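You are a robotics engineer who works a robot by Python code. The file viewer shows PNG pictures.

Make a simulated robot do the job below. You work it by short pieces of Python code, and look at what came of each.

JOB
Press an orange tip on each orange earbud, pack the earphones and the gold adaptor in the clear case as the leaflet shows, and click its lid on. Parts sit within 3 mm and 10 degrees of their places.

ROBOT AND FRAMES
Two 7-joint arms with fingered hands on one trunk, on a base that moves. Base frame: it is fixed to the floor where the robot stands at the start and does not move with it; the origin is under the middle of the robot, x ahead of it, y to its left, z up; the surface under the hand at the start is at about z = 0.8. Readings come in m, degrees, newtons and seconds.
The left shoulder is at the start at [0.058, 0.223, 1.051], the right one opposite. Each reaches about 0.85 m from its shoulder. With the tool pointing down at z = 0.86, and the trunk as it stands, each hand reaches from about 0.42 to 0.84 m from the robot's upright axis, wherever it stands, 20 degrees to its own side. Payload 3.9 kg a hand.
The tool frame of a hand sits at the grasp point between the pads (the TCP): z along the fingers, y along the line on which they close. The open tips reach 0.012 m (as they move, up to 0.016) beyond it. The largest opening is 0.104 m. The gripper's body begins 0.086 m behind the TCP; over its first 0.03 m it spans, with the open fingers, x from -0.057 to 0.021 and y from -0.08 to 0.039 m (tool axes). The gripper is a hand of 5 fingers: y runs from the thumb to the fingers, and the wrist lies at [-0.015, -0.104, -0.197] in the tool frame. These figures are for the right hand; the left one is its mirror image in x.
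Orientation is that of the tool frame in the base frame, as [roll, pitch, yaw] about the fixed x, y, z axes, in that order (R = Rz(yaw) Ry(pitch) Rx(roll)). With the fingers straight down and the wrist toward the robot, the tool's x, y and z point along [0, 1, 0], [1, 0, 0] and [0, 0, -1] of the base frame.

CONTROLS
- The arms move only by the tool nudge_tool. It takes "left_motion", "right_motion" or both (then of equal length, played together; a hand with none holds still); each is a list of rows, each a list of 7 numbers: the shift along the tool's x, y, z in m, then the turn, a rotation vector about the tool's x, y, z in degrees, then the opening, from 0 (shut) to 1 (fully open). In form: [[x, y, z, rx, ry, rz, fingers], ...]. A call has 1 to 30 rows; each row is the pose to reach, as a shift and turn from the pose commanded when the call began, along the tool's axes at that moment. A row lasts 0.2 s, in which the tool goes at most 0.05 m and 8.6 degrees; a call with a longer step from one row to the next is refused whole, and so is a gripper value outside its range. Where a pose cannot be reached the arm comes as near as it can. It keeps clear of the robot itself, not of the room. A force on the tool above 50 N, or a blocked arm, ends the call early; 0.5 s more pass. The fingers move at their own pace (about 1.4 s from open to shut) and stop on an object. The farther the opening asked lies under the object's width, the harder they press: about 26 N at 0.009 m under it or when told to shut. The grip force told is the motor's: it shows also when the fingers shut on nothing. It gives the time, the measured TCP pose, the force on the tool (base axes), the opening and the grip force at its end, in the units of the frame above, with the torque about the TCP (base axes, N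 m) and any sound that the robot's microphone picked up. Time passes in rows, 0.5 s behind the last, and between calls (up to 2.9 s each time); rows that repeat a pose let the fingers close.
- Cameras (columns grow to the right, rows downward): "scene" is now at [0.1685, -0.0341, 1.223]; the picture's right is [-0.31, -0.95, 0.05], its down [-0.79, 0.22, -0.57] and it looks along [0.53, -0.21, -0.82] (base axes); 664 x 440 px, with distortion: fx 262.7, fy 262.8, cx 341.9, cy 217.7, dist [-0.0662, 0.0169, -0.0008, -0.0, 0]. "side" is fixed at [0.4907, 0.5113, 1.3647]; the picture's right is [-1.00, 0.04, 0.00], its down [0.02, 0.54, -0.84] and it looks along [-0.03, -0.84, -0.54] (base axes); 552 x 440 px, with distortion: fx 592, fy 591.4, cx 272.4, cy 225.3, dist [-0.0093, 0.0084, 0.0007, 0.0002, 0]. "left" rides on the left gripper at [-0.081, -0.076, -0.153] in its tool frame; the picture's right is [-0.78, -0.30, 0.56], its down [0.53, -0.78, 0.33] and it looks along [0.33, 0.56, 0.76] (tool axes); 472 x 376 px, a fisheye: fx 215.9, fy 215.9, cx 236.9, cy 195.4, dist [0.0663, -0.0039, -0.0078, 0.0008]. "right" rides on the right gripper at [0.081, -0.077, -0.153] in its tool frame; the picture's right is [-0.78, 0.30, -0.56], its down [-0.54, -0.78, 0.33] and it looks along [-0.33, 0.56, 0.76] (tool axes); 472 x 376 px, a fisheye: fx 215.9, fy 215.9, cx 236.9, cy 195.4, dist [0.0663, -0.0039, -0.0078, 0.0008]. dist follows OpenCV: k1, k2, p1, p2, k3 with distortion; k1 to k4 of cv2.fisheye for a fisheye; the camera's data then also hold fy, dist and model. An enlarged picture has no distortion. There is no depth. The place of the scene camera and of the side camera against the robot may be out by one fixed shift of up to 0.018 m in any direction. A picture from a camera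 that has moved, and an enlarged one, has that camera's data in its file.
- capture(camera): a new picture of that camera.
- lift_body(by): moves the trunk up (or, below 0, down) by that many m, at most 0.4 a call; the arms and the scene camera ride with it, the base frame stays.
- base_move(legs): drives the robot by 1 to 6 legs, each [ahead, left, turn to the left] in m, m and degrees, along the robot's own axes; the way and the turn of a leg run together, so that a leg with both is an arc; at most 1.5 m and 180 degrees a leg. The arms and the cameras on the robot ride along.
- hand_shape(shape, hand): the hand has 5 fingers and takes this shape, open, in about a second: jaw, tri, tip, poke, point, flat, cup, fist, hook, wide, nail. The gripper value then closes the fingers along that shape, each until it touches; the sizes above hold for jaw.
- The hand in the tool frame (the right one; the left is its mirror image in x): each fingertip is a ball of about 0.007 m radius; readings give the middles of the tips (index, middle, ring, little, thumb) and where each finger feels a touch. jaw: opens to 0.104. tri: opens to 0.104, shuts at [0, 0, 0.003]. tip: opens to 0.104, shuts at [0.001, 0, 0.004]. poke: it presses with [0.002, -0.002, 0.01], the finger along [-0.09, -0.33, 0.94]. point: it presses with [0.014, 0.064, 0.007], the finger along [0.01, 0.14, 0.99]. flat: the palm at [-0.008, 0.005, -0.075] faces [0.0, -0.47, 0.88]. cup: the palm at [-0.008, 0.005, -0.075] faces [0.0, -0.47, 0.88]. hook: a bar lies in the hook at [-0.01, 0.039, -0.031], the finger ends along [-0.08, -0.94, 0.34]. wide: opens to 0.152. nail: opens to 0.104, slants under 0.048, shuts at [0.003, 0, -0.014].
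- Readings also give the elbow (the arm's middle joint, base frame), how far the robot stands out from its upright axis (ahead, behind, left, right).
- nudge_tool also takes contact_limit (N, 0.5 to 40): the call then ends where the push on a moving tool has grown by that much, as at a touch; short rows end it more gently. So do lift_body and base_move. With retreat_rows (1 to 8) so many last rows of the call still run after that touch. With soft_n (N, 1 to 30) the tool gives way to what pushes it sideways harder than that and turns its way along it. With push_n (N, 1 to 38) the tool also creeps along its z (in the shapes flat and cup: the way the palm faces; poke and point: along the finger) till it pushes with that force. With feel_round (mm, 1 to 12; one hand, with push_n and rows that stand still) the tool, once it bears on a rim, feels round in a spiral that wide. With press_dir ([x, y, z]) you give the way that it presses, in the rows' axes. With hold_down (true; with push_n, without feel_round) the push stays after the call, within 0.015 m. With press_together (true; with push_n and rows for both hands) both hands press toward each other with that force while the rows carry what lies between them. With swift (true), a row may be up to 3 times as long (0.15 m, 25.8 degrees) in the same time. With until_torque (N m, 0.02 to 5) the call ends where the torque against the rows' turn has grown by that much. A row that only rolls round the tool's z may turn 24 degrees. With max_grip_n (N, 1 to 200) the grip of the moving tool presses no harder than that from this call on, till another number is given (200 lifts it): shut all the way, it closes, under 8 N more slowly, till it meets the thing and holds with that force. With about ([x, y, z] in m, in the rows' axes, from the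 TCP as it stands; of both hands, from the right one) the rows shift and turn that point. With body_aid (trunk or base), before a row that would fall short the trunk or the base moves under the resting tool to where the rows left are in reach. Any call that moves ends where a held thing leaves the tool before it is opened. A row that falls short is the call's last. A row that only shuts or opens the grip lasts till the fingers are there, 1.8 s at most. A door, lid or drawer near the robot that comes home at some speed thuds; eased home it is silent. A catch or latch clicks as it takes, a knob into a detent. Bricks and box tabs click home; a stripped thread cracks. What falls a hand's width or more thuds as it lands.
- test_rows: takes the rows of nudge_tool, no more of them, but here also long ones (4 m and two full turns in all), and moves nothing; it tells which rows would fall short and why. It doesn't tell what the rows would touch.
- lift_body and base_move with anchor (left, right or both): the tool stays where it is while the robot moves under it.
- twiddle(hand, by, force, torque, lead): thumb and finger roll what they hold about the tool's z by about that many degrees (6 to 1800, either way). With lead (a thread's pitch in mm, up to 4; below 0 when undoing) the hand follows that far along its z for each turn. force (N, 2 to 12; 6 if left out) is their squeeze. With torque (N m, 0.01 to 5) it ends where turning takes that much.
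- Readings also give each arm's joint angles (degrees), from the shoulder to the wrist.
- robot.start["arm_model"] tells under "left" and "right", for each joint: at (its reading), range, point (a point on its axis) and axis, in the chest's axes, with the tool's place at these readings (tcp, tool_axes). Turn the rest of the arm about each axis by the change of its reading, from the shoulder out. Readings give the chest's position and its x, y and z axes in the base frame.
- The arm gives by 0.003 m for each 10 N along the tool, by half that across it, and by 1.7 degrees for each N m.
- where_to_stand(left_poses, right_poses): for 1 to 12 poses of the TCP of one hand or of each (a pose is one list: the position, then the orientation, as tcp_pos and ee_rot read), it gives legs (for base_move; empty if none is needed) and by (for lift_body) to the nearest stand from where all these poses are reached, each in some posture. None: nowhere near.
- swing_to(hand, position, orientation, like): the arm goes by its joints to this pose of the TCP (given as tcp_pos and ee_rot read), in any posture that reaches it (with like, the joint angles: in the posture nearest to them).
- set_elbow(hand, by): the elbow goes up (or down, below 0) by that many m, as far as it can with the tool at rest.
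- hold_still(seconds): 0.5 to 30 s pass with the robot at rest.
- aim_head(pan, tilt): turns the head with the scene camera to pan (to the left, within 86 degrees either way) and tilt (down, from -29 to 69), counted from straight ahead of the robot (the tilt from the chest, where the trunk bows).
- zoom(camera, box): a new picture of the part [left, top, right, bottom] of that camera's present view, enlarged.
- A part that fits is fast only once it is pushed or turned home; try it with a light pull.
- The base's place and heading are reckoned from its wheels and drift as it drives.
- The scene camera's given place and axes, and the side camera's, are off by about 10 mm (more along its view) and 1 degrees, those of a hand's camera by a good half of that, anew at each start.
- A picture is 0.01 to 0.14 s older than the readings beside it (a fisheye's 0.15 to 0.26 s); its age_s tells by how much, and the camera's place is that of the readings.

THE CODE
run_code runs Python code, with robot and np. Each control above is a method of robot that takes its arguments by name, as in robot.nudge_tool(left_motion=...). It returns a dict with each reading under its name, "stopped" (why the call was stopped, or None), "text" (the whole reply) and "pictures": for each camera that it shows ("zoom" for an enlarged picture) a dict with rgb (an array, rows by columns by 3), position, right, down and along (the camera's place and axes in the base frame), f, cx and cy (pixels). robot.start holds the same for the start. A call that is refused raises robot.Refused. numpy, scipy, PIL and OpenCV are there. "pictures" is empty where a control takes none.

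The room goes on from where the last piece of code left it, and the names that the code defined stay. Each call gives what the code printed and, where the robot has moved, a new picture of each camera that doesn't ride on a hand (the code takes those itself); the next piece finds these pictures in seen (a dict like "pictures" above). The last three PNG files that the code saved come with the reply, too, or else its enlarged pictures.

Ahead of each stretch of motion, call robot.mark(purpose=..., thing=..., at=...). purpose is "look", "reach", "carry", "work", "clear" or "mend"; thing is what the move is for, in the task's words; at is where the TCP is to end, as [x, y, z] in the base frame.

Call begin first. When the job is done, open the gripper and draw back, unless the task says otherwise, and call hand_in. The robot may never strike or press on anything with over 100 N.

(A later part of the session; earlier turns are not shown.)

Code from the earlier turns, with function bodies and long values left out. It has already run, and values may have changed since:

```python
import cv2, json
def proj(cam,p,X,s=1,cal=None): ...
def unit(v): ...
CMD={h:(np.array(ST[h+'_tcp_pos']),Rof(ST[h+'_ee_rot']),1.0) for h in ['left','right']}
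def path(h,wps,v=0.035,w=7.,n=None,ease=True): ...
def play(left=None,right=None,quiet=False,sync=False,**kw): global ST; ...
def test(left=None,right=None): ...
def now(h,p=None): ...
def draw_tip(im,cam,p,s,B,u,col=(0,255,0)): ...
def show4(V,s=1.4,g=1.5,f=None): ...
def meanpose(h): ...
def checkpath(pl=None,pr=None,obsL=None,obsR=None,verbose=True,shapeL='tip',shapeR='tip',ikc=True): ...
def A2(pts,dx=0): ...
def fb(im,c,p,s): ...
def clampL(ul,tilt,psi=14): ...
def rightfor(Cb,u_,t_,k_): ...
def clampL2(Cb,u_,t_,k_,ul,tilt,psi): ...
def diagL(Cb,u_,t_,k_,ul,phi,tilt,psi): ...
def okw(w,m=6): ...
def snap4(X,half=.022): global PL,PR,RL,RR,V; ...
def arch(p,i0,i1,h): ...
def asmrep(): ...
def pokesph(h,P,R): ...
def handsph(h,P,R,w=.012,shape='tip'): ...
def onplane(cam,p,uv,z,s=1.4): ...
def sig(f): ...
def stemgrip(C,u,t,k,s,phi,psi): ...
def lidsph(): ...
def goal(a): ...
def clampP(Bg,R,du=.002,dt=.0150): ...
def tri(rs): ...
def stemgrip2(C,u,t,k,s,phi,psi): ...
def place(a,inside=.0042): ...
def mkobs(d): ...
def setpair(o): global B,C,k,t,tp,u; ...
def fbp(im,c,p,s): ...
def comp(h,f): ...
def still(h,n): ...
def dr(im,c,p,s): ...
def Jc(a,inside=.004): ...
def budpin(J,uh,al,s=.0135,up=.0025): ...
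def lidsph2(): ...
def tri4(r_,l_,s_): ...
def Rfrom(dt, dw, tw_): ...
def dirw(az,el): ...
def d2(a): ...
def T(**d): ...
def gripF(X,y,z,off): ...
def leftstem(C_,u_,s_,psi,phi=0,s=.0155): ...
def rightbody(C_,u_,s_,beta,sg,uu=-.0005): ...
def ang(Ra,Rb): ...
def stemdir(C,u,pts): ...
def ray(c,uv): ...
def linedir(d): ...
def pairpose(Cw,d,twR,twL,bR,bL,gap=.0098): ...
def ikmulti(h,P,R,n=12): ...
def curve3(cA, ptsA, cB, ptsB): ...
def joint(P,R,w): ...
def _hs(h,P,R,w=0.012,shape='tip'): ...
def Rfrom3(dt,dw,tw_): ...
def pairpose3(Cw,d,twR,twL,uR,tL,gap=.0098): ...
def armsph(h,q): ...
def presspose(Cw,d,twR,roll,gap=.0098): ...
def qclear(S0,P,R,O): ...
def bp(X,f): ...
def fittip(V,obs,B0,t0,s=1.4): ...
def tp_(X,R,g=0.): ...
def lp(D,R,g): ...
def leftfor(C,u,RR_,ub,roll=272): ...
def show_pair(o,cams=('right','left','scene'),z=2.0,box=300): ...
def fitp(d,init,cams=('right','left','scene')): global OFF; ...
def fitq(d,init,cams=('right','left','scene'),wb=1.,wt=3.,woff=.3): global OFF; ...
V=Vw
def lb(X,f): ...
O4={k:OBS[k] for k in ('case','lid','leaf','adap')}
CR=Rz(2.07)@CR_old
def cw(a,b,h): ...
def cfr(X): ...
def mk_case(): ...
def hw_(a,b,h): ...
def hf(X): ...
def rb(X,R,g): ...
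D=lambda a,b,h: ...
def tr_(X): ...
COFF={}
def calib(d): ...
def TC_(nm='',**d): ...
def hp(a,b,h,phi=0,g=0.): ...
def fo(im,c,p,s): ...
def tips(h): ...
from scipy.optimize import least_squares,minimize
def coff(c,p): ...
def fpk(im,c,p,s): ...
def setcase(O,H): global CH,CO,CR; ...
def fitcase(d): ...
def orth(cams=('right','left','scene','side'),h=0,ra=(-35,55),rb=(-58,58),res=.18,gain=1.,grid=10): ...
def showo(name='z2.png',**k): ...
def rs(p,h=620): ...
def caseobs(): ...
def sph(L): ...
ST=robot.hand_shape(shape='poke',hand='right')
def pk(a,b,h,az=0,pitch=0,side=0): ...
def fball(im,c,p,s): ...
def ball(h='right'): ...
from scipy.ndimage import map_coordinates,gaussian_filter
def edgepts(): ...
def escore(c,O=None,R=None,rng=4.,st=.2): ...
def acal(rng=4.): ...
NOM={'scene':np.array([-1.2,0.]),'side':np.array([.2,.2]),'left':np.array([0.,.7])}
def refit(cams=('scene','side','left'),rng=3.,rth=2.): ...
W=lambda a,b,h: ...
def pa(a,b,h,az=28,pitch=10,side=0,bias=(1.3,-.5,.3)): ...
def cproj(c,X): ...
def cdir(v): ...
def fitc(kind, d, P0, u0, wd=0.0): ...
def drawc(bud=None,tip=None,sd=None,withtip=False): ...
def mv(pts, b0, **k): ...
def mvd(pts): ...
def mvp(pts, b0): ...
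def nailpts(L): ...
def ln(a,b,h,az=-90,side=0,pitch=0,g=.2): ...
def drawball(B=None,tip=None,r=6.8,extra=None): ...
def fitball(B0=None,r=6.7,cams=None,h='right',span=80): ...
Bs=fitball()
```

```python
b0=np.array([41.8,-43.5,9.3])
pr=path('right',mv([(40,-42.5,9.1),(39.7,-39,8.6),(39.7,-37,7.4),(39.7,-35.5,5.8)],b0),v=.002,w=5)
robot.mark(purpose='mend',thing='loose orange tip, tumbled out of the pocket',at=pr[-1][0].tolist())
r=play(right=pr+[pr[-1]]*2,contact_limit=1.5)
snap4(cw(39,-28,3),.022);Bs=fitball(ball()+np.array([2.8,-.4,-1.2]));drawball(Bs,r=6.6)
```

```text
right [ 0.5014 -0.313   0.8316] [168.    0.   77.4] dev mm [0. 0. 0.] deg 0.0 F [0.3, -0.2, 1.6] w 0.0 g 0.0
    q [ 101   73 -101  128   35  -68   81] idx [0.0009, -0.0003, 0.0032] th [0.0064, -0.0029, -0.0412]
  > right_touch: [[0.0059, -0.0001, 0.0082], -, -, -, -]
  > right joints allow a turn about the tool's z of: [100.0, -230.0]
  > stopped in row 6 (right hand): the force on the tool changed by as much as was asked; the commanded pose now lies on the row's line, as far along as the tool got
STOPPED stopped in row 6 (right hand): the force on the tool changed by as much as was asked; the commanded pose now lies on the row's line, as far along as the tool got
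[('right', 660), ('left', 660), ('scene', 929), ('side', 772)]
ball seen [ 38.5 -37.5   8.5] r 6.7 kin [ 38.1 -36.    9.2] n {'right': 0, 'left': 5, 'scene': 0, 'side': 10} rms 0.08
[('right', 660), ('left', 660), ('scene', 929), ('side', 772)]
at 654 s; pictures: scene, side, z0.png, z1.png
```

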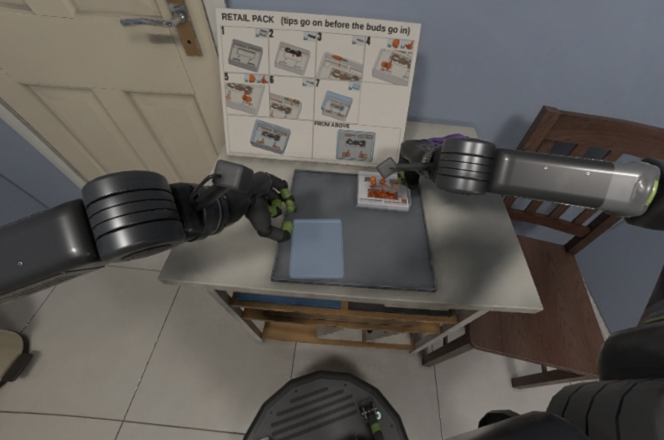

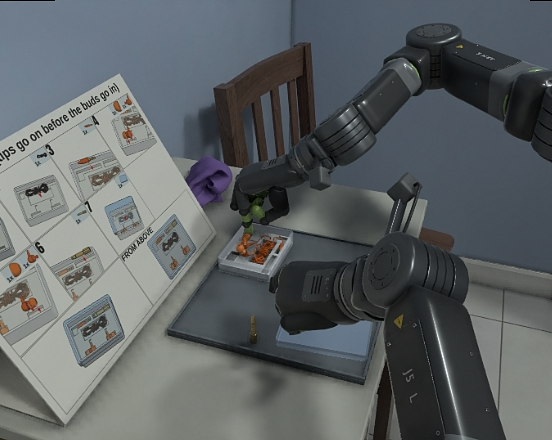

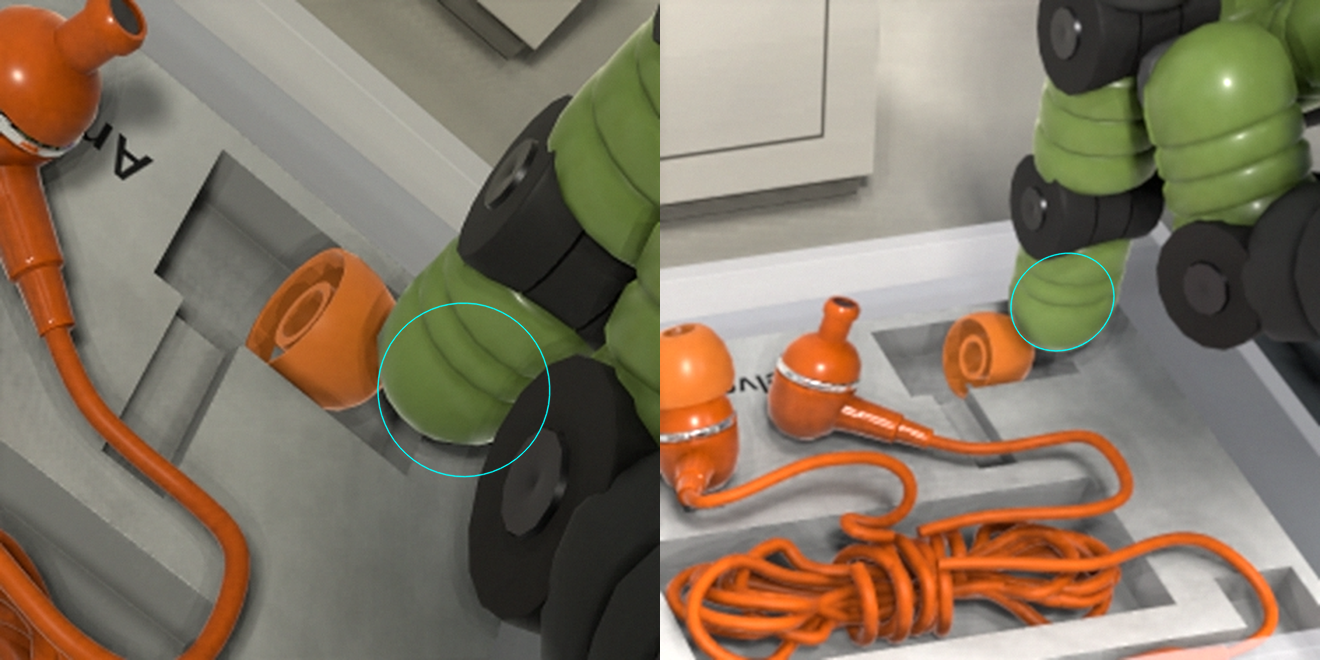

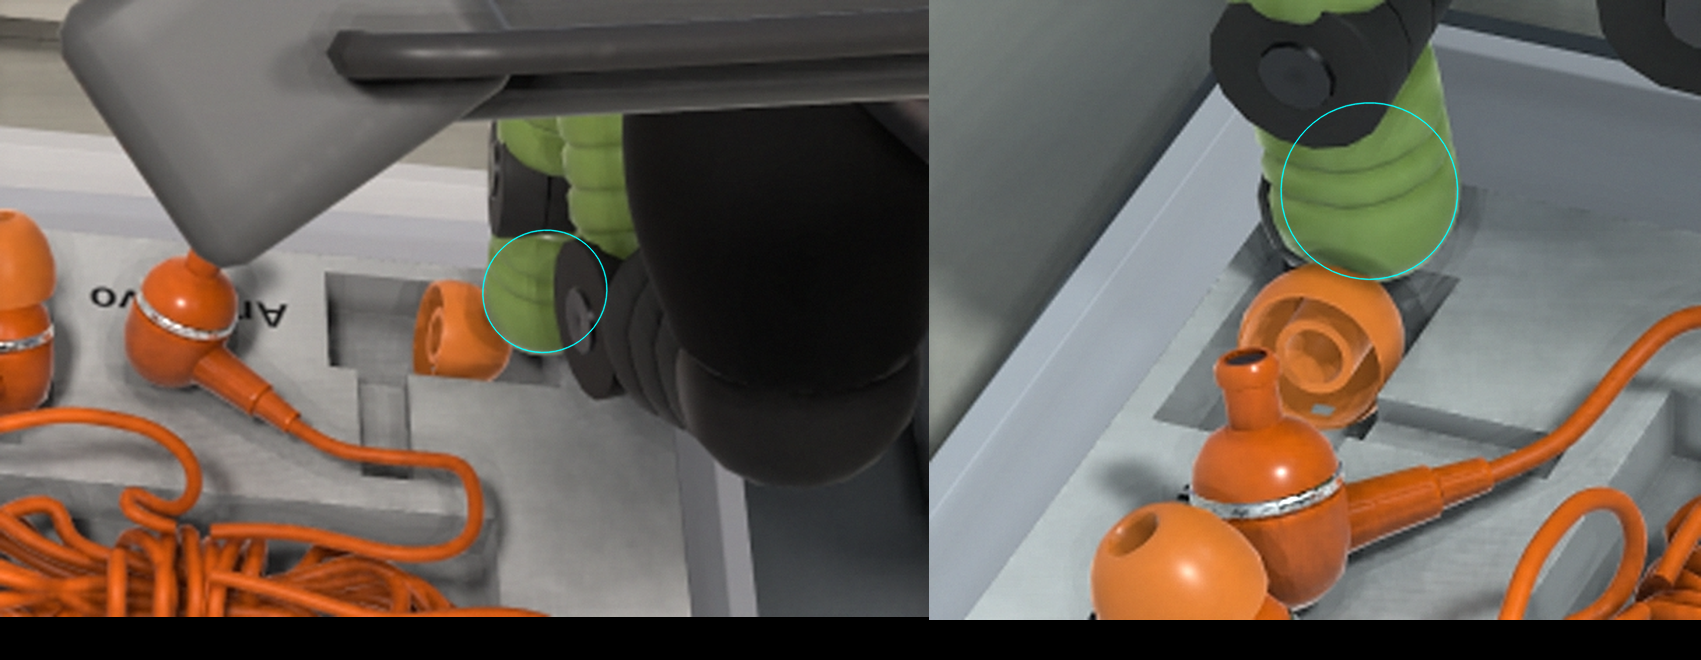

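```python
b0=np.array([39.8,-37.8,8.7])
pts=[(39.8,-40.5,10.5,10,12),(39.5,-42,16,30,13),(39.3,-43,16,70,15),(39.3,-43.5,12.5,88,16)]
pr=path('right',mvp(pts,b0),v=.006,w=7)
checkpath(None,pr,None,dict(O4),shapeL='nail',shapeR='poke')
print(test('right',pr) if False else '')
r=play(right=pr+[pr[-1]]*2)
snap4(cw(39,-33,4),.022);refit();Bs=fitball();drawball(Bs,r=6.6)
```

```text
14 rows {'r-case': (3.7, 13), 'r-lid': (140.6, 0), 'r-leaf': (31.3, 13), 'r-adap': (177.3, 0), 'r-low': (15.6, 0), 'r-ikerr': (-0.0, 13), 'r-margin': (15.9, 0), 'r-tab': (88.0, 13), 'hands': (137.8, 0)} {'left': [82, 33, -74, 126, 51, -65, 90], 'right': [43, 63, -22, 93, 110, -72, -55]}

right [ 0.4995 -0.3195  0.836 ] [163.9   0.  156. ] dev mm [-0.9 -1.2  0.7] deg 0.1 F [-0.6, 1.1, 0.5] w 0.0 g 0.0
    q [ 96  76 -96  93 138 -52 -70] idx [0.0009, -0.0003, 0.0032] th [0.0064, -0.0029, -0.0412]
  > left_mean force: [-0.33, 0.18, 0.02]
  > right_mean force: [-0.19, 0.21, -0.15]
  > right joints allow a turn about the tool's z of: [40.0, -130.0]
[('right', 660), ('left', 660), ('scene', 929), ('side', 772)]
case moved [-0.15 -0.4   0.21] score 93 CH -21.8
offsets right [ 1.  -1.4] (14) | left [-0.2  0.6] (49) | scene [-1.2  0. ] (27) | side [0.2 0.4] (18)
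ball seen [ 35.4 -44.2  14.7] r 6.6 kin [ 36.1 -43.1  13.8] n {'right': 9, 'left': 19, 'scene': 16, 'side': 17} rms 0.75
[('right', 660), ('left', 660), ('scene', 929), ('side', 772)]
at 658 s; pictures: scene, side, z0.png, z1.png
```

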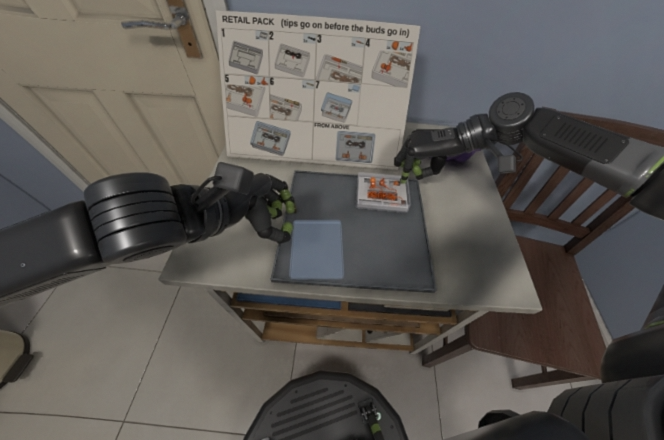

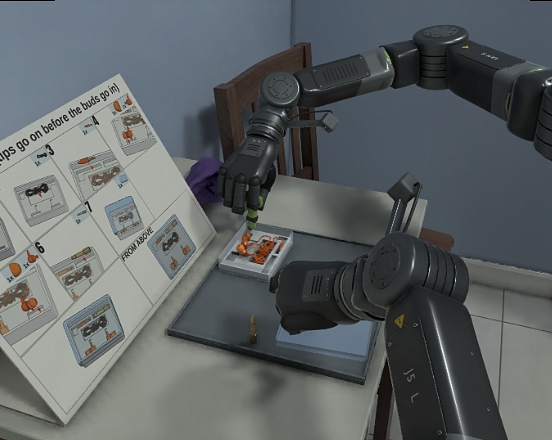

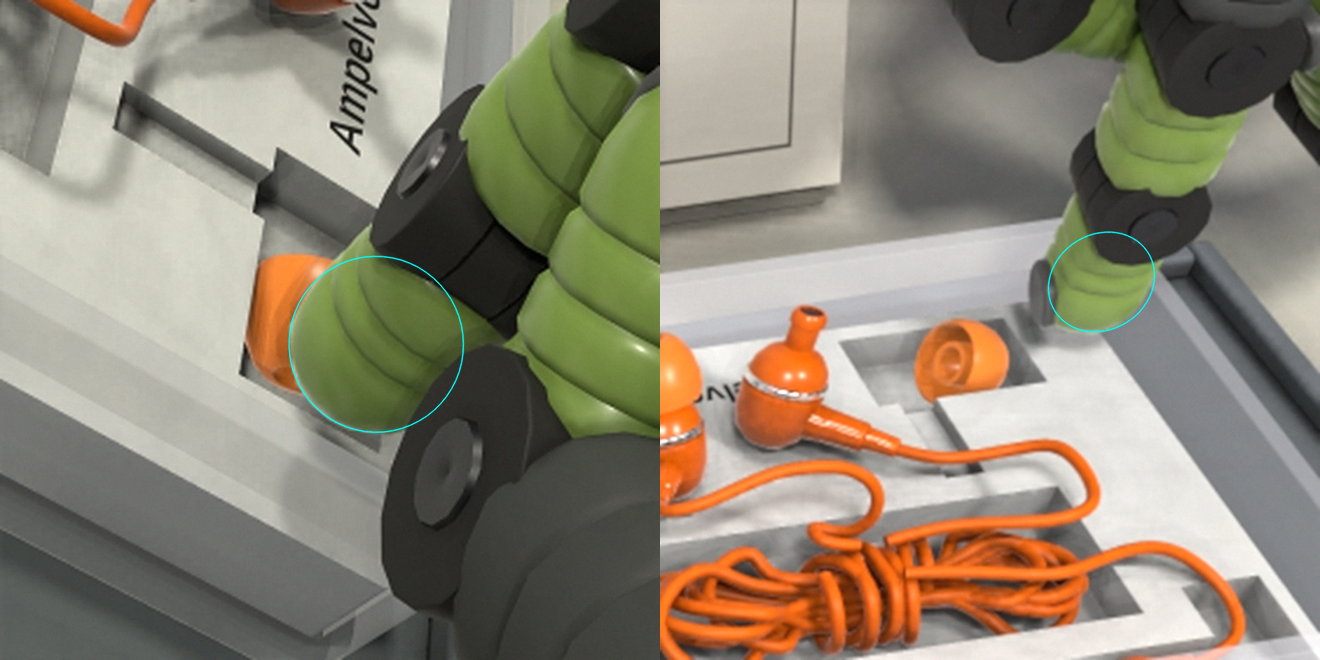

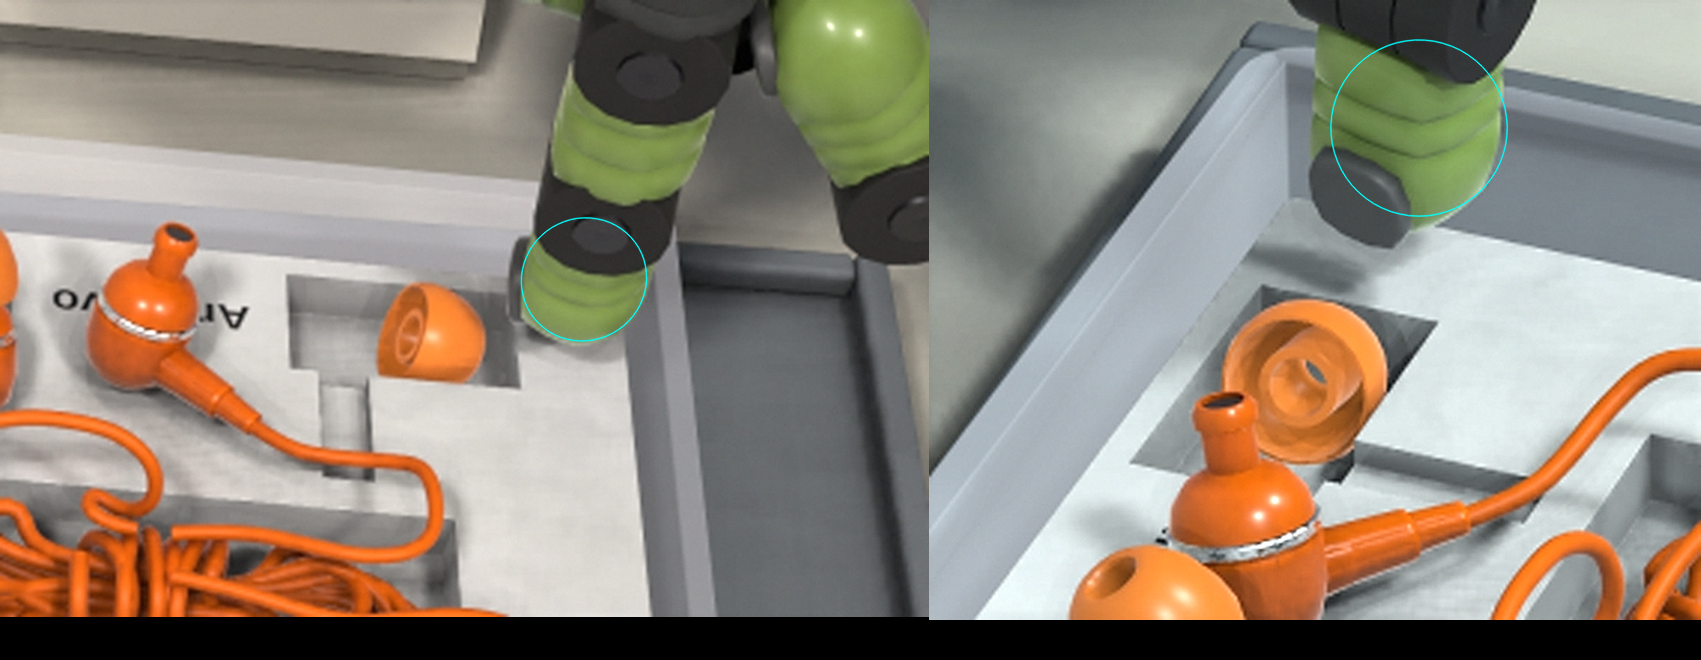

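```python
TC_('nail low',left=(1046,323),scene=(519,320),side=(1362,240))
TC_('nail top',left=(1040,259),scene=(525,238),side=(1362,160))
b0=np.array([36.2,-43.9,14.2])
pr=path('right',mv([(39,-44,11),(39.2,-44,8.0),(39.2,-41.5,7.6),(39.2,-39.3,7.2)],b0),v=.002,w=5)
r=play(right=pr+[pr[-1]]*2,contact_limit=1.2)
snap4(cw(39,-30,3),.022);print(ball())
```

```text
nail low [ 37.7 -40.    6.4] [-0.6  0.2  0.6 -0.7  0.7  0.2]
nail top [ 38.  -36.6  17. ] [ 1.   0.8 -1.   0.3 -1.1 -0.9]
right [ 0.5049 -0.3152  0.8303] [163.9  -0.1 155.9] dev mm [-0.  -0.1  2. ] deg 0.2 F [1.7, -0.1, 1.1] w 0.0 g 0.0
    q [ 95  74 -96  92 138 -51 -70] idx [0.0036, -0.0006, 0.0031] th [0.0054, -0.0041, -0.0414]
  > left_mean force: [-0.11, 0.15, -0.09]
  > right_mean force: [0.05, 0.23, 0.61]
  > right_touch: [[0.0026, -0.0031, 0.0084], -, -, -, -]
  > right joints allow a turn about the tool's z of: [30.0, -130.0]
[('right', 660), ('left', 660), ('scene', 929), ('side', 772)]
[ 38.7 -36.7   6.2]
at 661 s; pictures: scene, side, z0.png, z1.png
```

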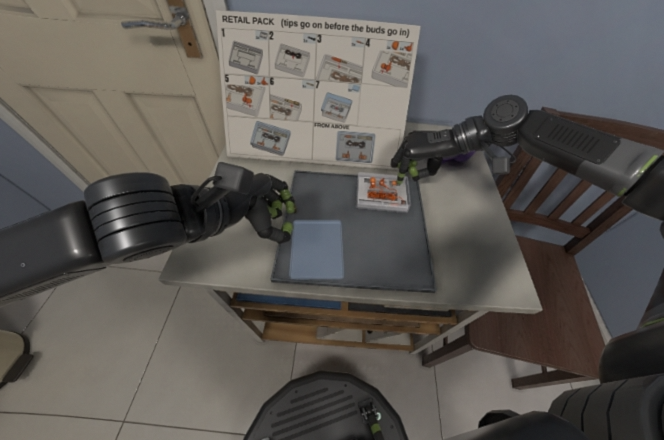

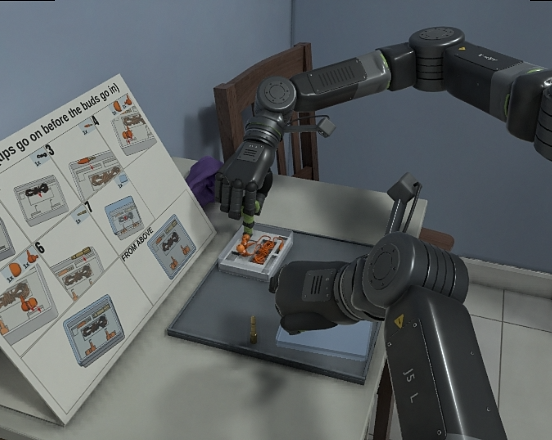

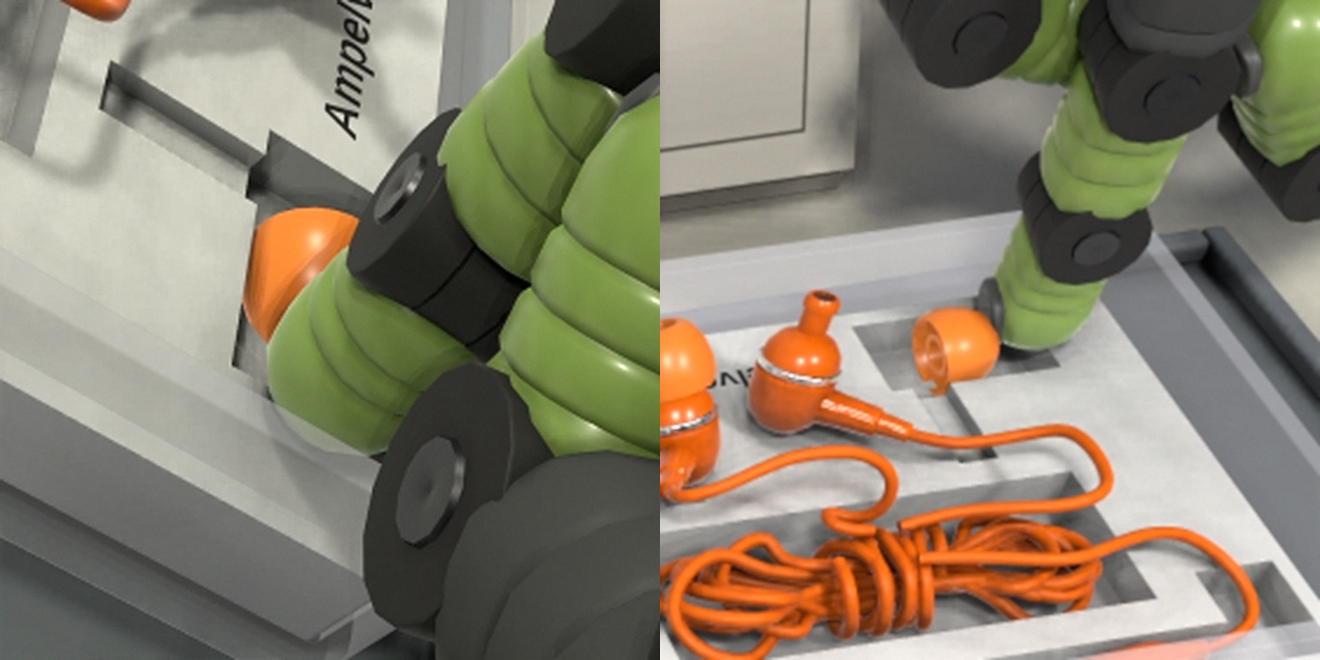

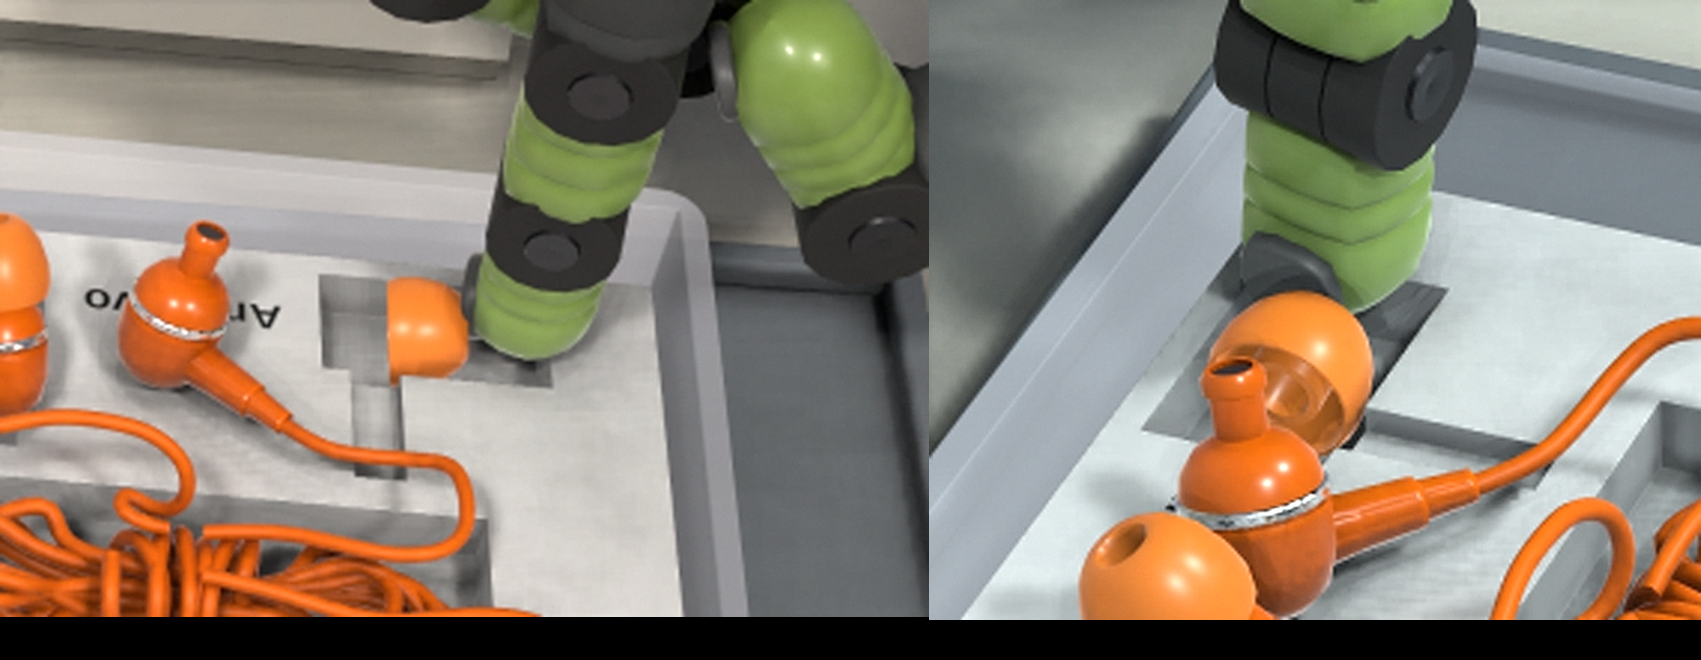

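```python
refit()
tp=fitc('tip',{'scene':{'sil':[(388,290),(388,330),(389,370),(405,278),(435,281),(458,295),(467,330),(464,360),(450,373)]},
'left':{'sil':[(913,345),(918,320),(935,310),(965,309),(988,320),(998,345),(993,368),(918,378)],'basering':[(913,345),(925,318),(943,335),(948,365)]},
'side':{'sil':[(1212,350),(1232,313),(1280,292),(1330,302),(1363,340),(1372,385),(1358,425)],'basering':[(1262,344),(1310,362),(1338,395),(1342,425)]},
'right':{'sil':[(244,290),(250,245),(275,216),(315,207),(350,215),(255,325)]}},(39.2,-23.5,0.3),(0,-.98,.2))
Bs=fitball(ball()+np.array([0,-1.5,0]));drawball(Bs,tip=tp)
```

```text
case moved [-0.04  0.4  -0.15] score 92 CH -22.0
offsets right [-1.2  2.4] (7) | left [0.  0.6] (53) | scene [-0.8  0. ] (24) | side [0.2 0.2] (15)
tip [ 38.3 -22.3   1.3] [-0.108 -0.974  0.199] rms 5.35
ball seen [ 37.  -36.6  11. ] r 6.7 kin [ 38.9 -37.    6.2] n {'right': 14, 'left': 11, 'scene': 11, 'side': 13} rms 0.77
[('right', 660), ('left', 660), ('scene', 929), ('side', 772)]
at 661 s; pictures: z0.png, z1.png
```

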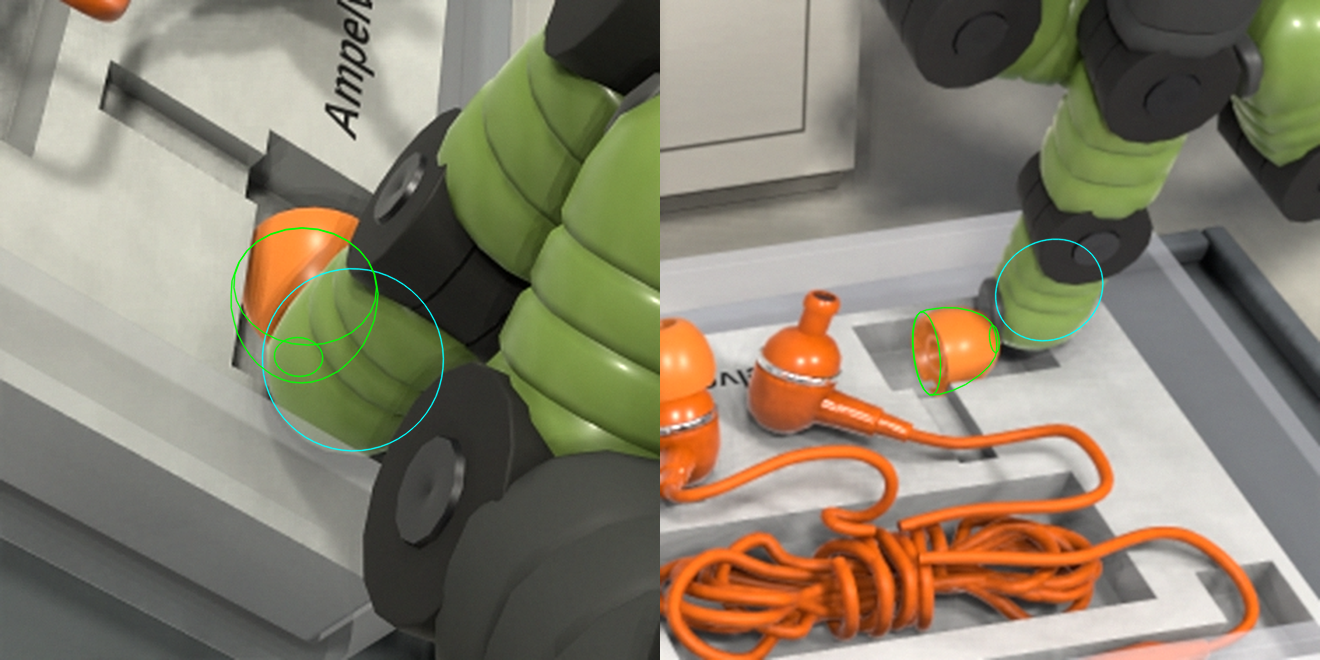

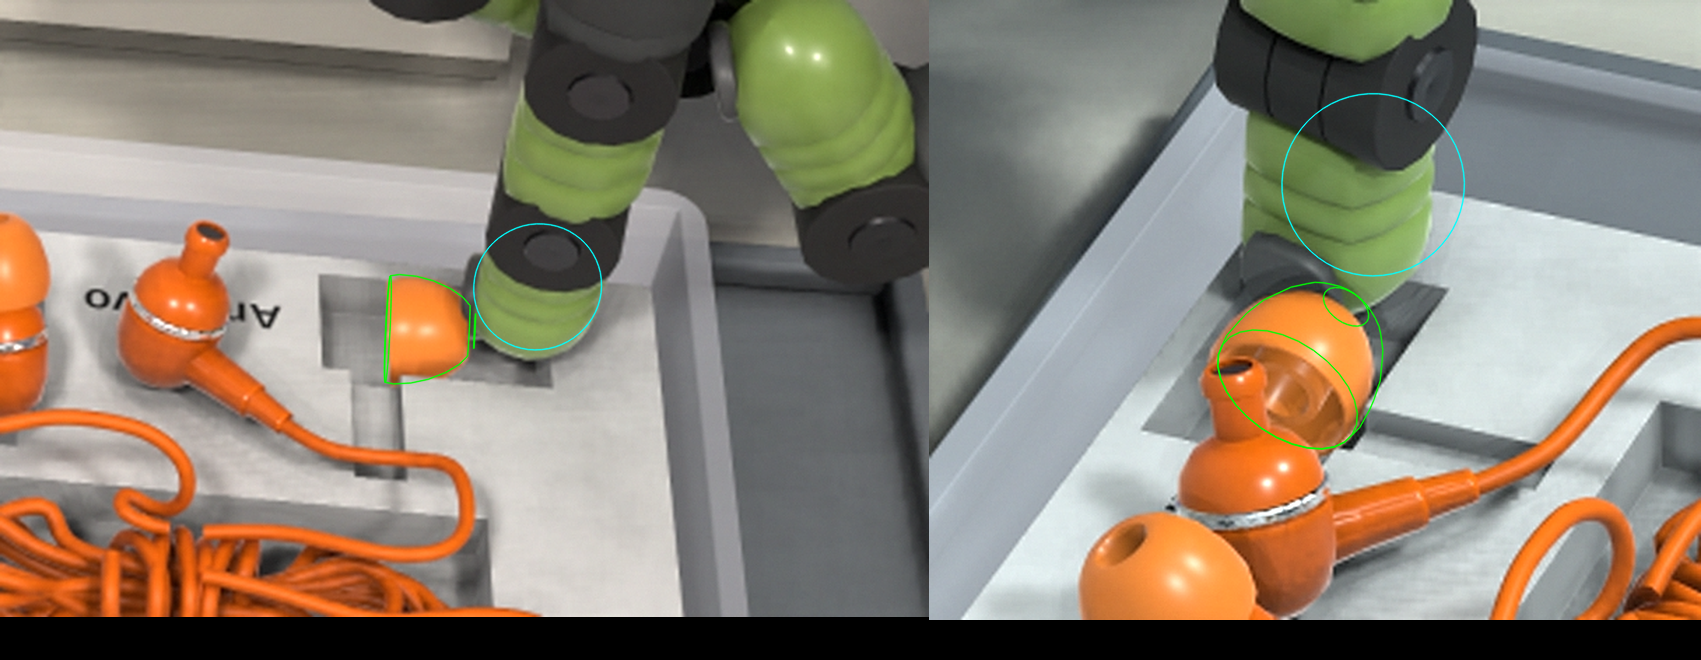

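```python
COFF['right']=np.array([0.,0.])
P,R=now('right');Pc=CMD['right'][0];print((Pc-P)@CR*1e3)
pr=path('right',mvd([(0,1.8,.2),(0,3.8,-.4)]),v=.0016,w=5)
r=play(right=pr+[pr[-1]]*2,contact_limit=1.5)
snap4(cw(39,-25,3),.022);print(ball())
```

```text
[ 0.7727 -0.6339 -0.9344]
right [ 0.5066 -0.313   0.8282] [163.9  -0.1 155.9] dev mm [ 0.2 -1.4  0.3] deg 0.2 F [0.0, 0.4, -0.1] w 0.0 g 0.1
    q [ 95  74 -95  92 138 -51 -70] idx [0.0031, -0.0008, 0.003] th [0.0054, -0.0041, -0.0414]
  > left_mean force: [0.05, -0.26, -0.01]
  > right_mean force: [-0.03, 0.23, -0.14]
  > right_touch: [[0.0033, -0.0055, 0.0073], -, -, -, -]
  > right joints allow a turn about the tool's z of: [30.0, -130.0]
[('right', 660), ('left', 660), ('scene', 929), ('side', 772)]
[ 40.6 -33.2   5.6]
at 662 s; pictures: scene, side, z0.png, z1.png
```

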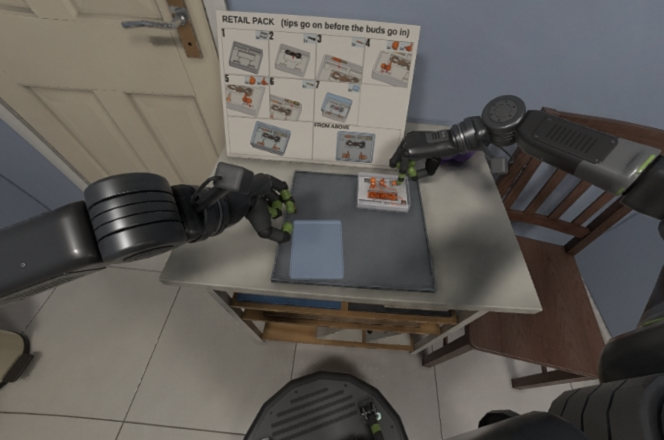

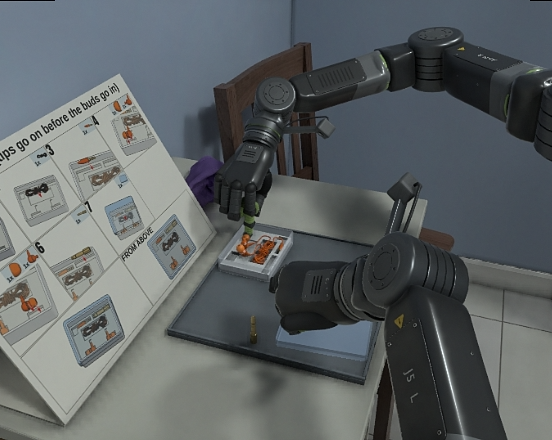

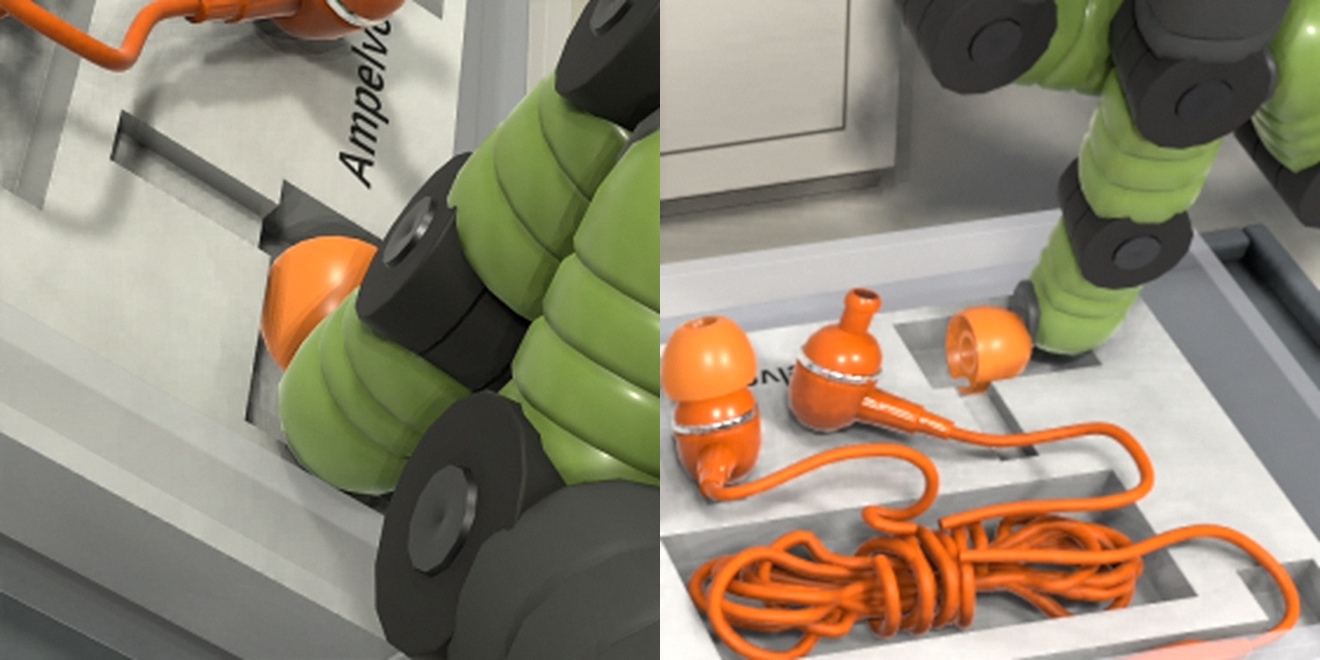

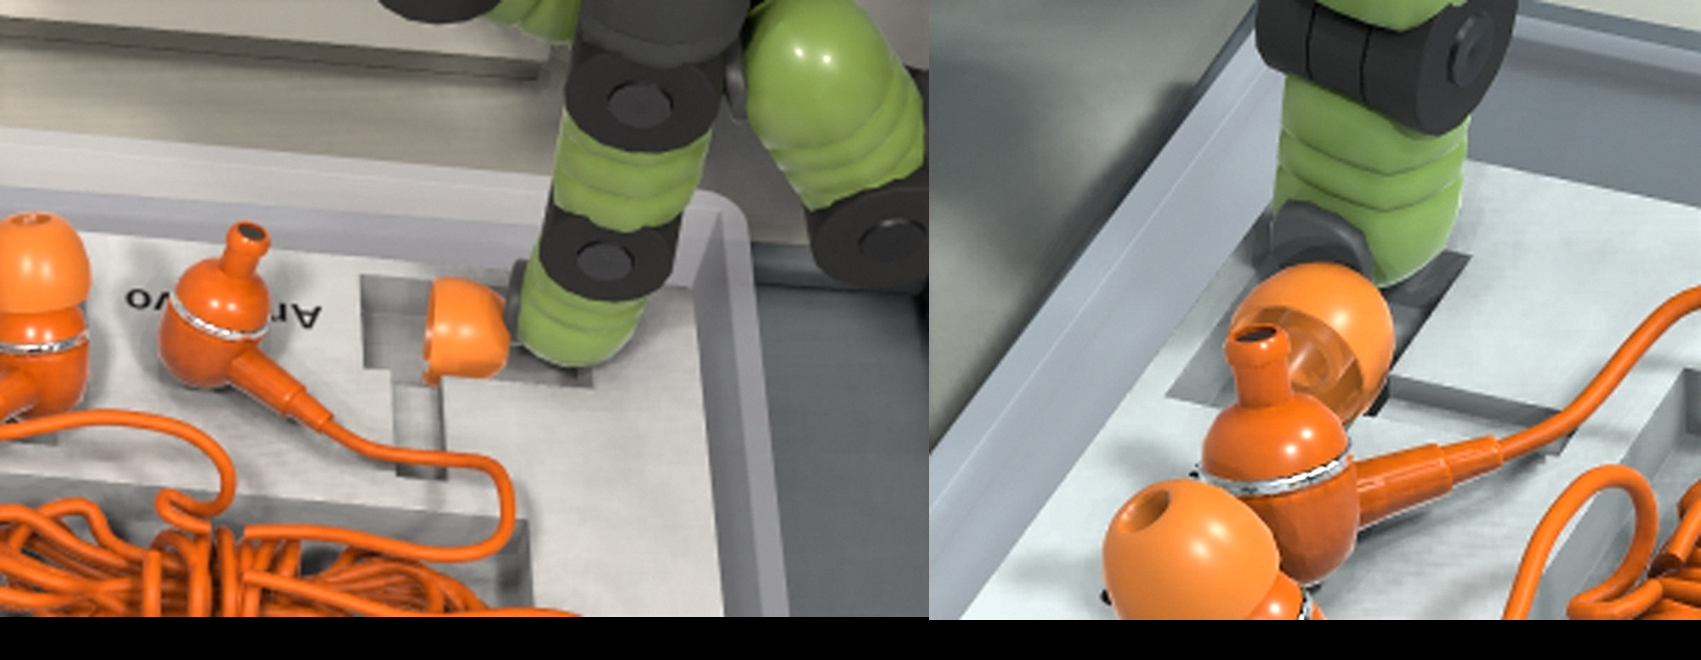

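```python
refit(rng=4.5)
for c in ('scene','side','left'): print(c,NOM[c],COFF[c])
print(ball(),ST['right_fingertips'][0])
showo(h=0)
```

```text
case moved [-0.02  0.19 -0.08] score 91 CH -22.0
offsets right [ 1.8 -2.6] (10) | left [0.  0.6] (52) | scene [-0.8  0. ] (26) | side [0.4 0. ] (14)
scene [-1.2  0. ] [-0.8  0. ]
side [0.2 0.2] [0.4 0. ]
left [0.  0.7] [0.  0.6]
[ 40.7 -33.3   5.6] [0.0031, -0.0008, 0.003]
at 662 s; pictures: z2.png
```

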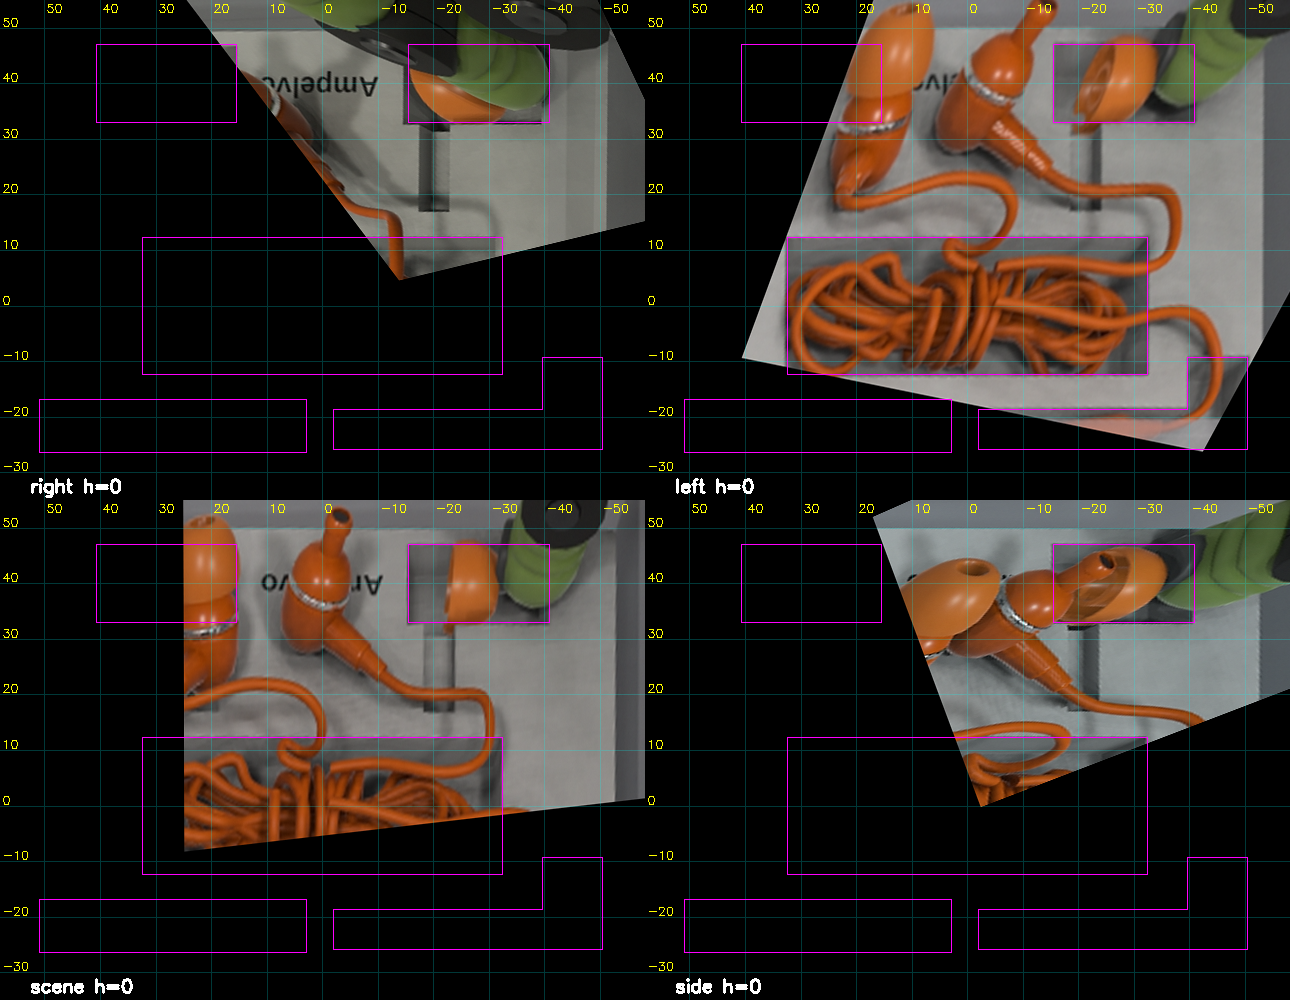

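```python
pr=path('right',mvd([(-.5,3,0.2)]),v=.0016,w=5)
r=play(right=pr+[pr[-1]]*2,contact_limit=1.5)
snap4(cw(39,-25,3),.022);print(ball())
```

```text
right [ 0.5061 -0.3107  0.8283] [163.9  -0.1 155.9] dev mm [-0.9 -2.1  0.2] deg 0.2 F [0.2, -0.1, 0.2] w 0.0 g 0.0
    q [ 95  74 -95  92 138 -51 -70] idx [0.0019, 0.001, 0.0026] th [0.0059, -0.0041, -0.0405]
  > left_mean force: [-0.03, 0.25, 0.05]
  > right_mean force: [0.25, 0.07, -0.23]
  > right joints allow a turn about the tool's z of: [30.0, -130.0]
[('right', 660), ('left', 660), ('scene', 929), ('side', 772)]
[ 39.6 -31.8   6.7]
at 663 s; pictures: scene, side, z0.png, z1.png
```

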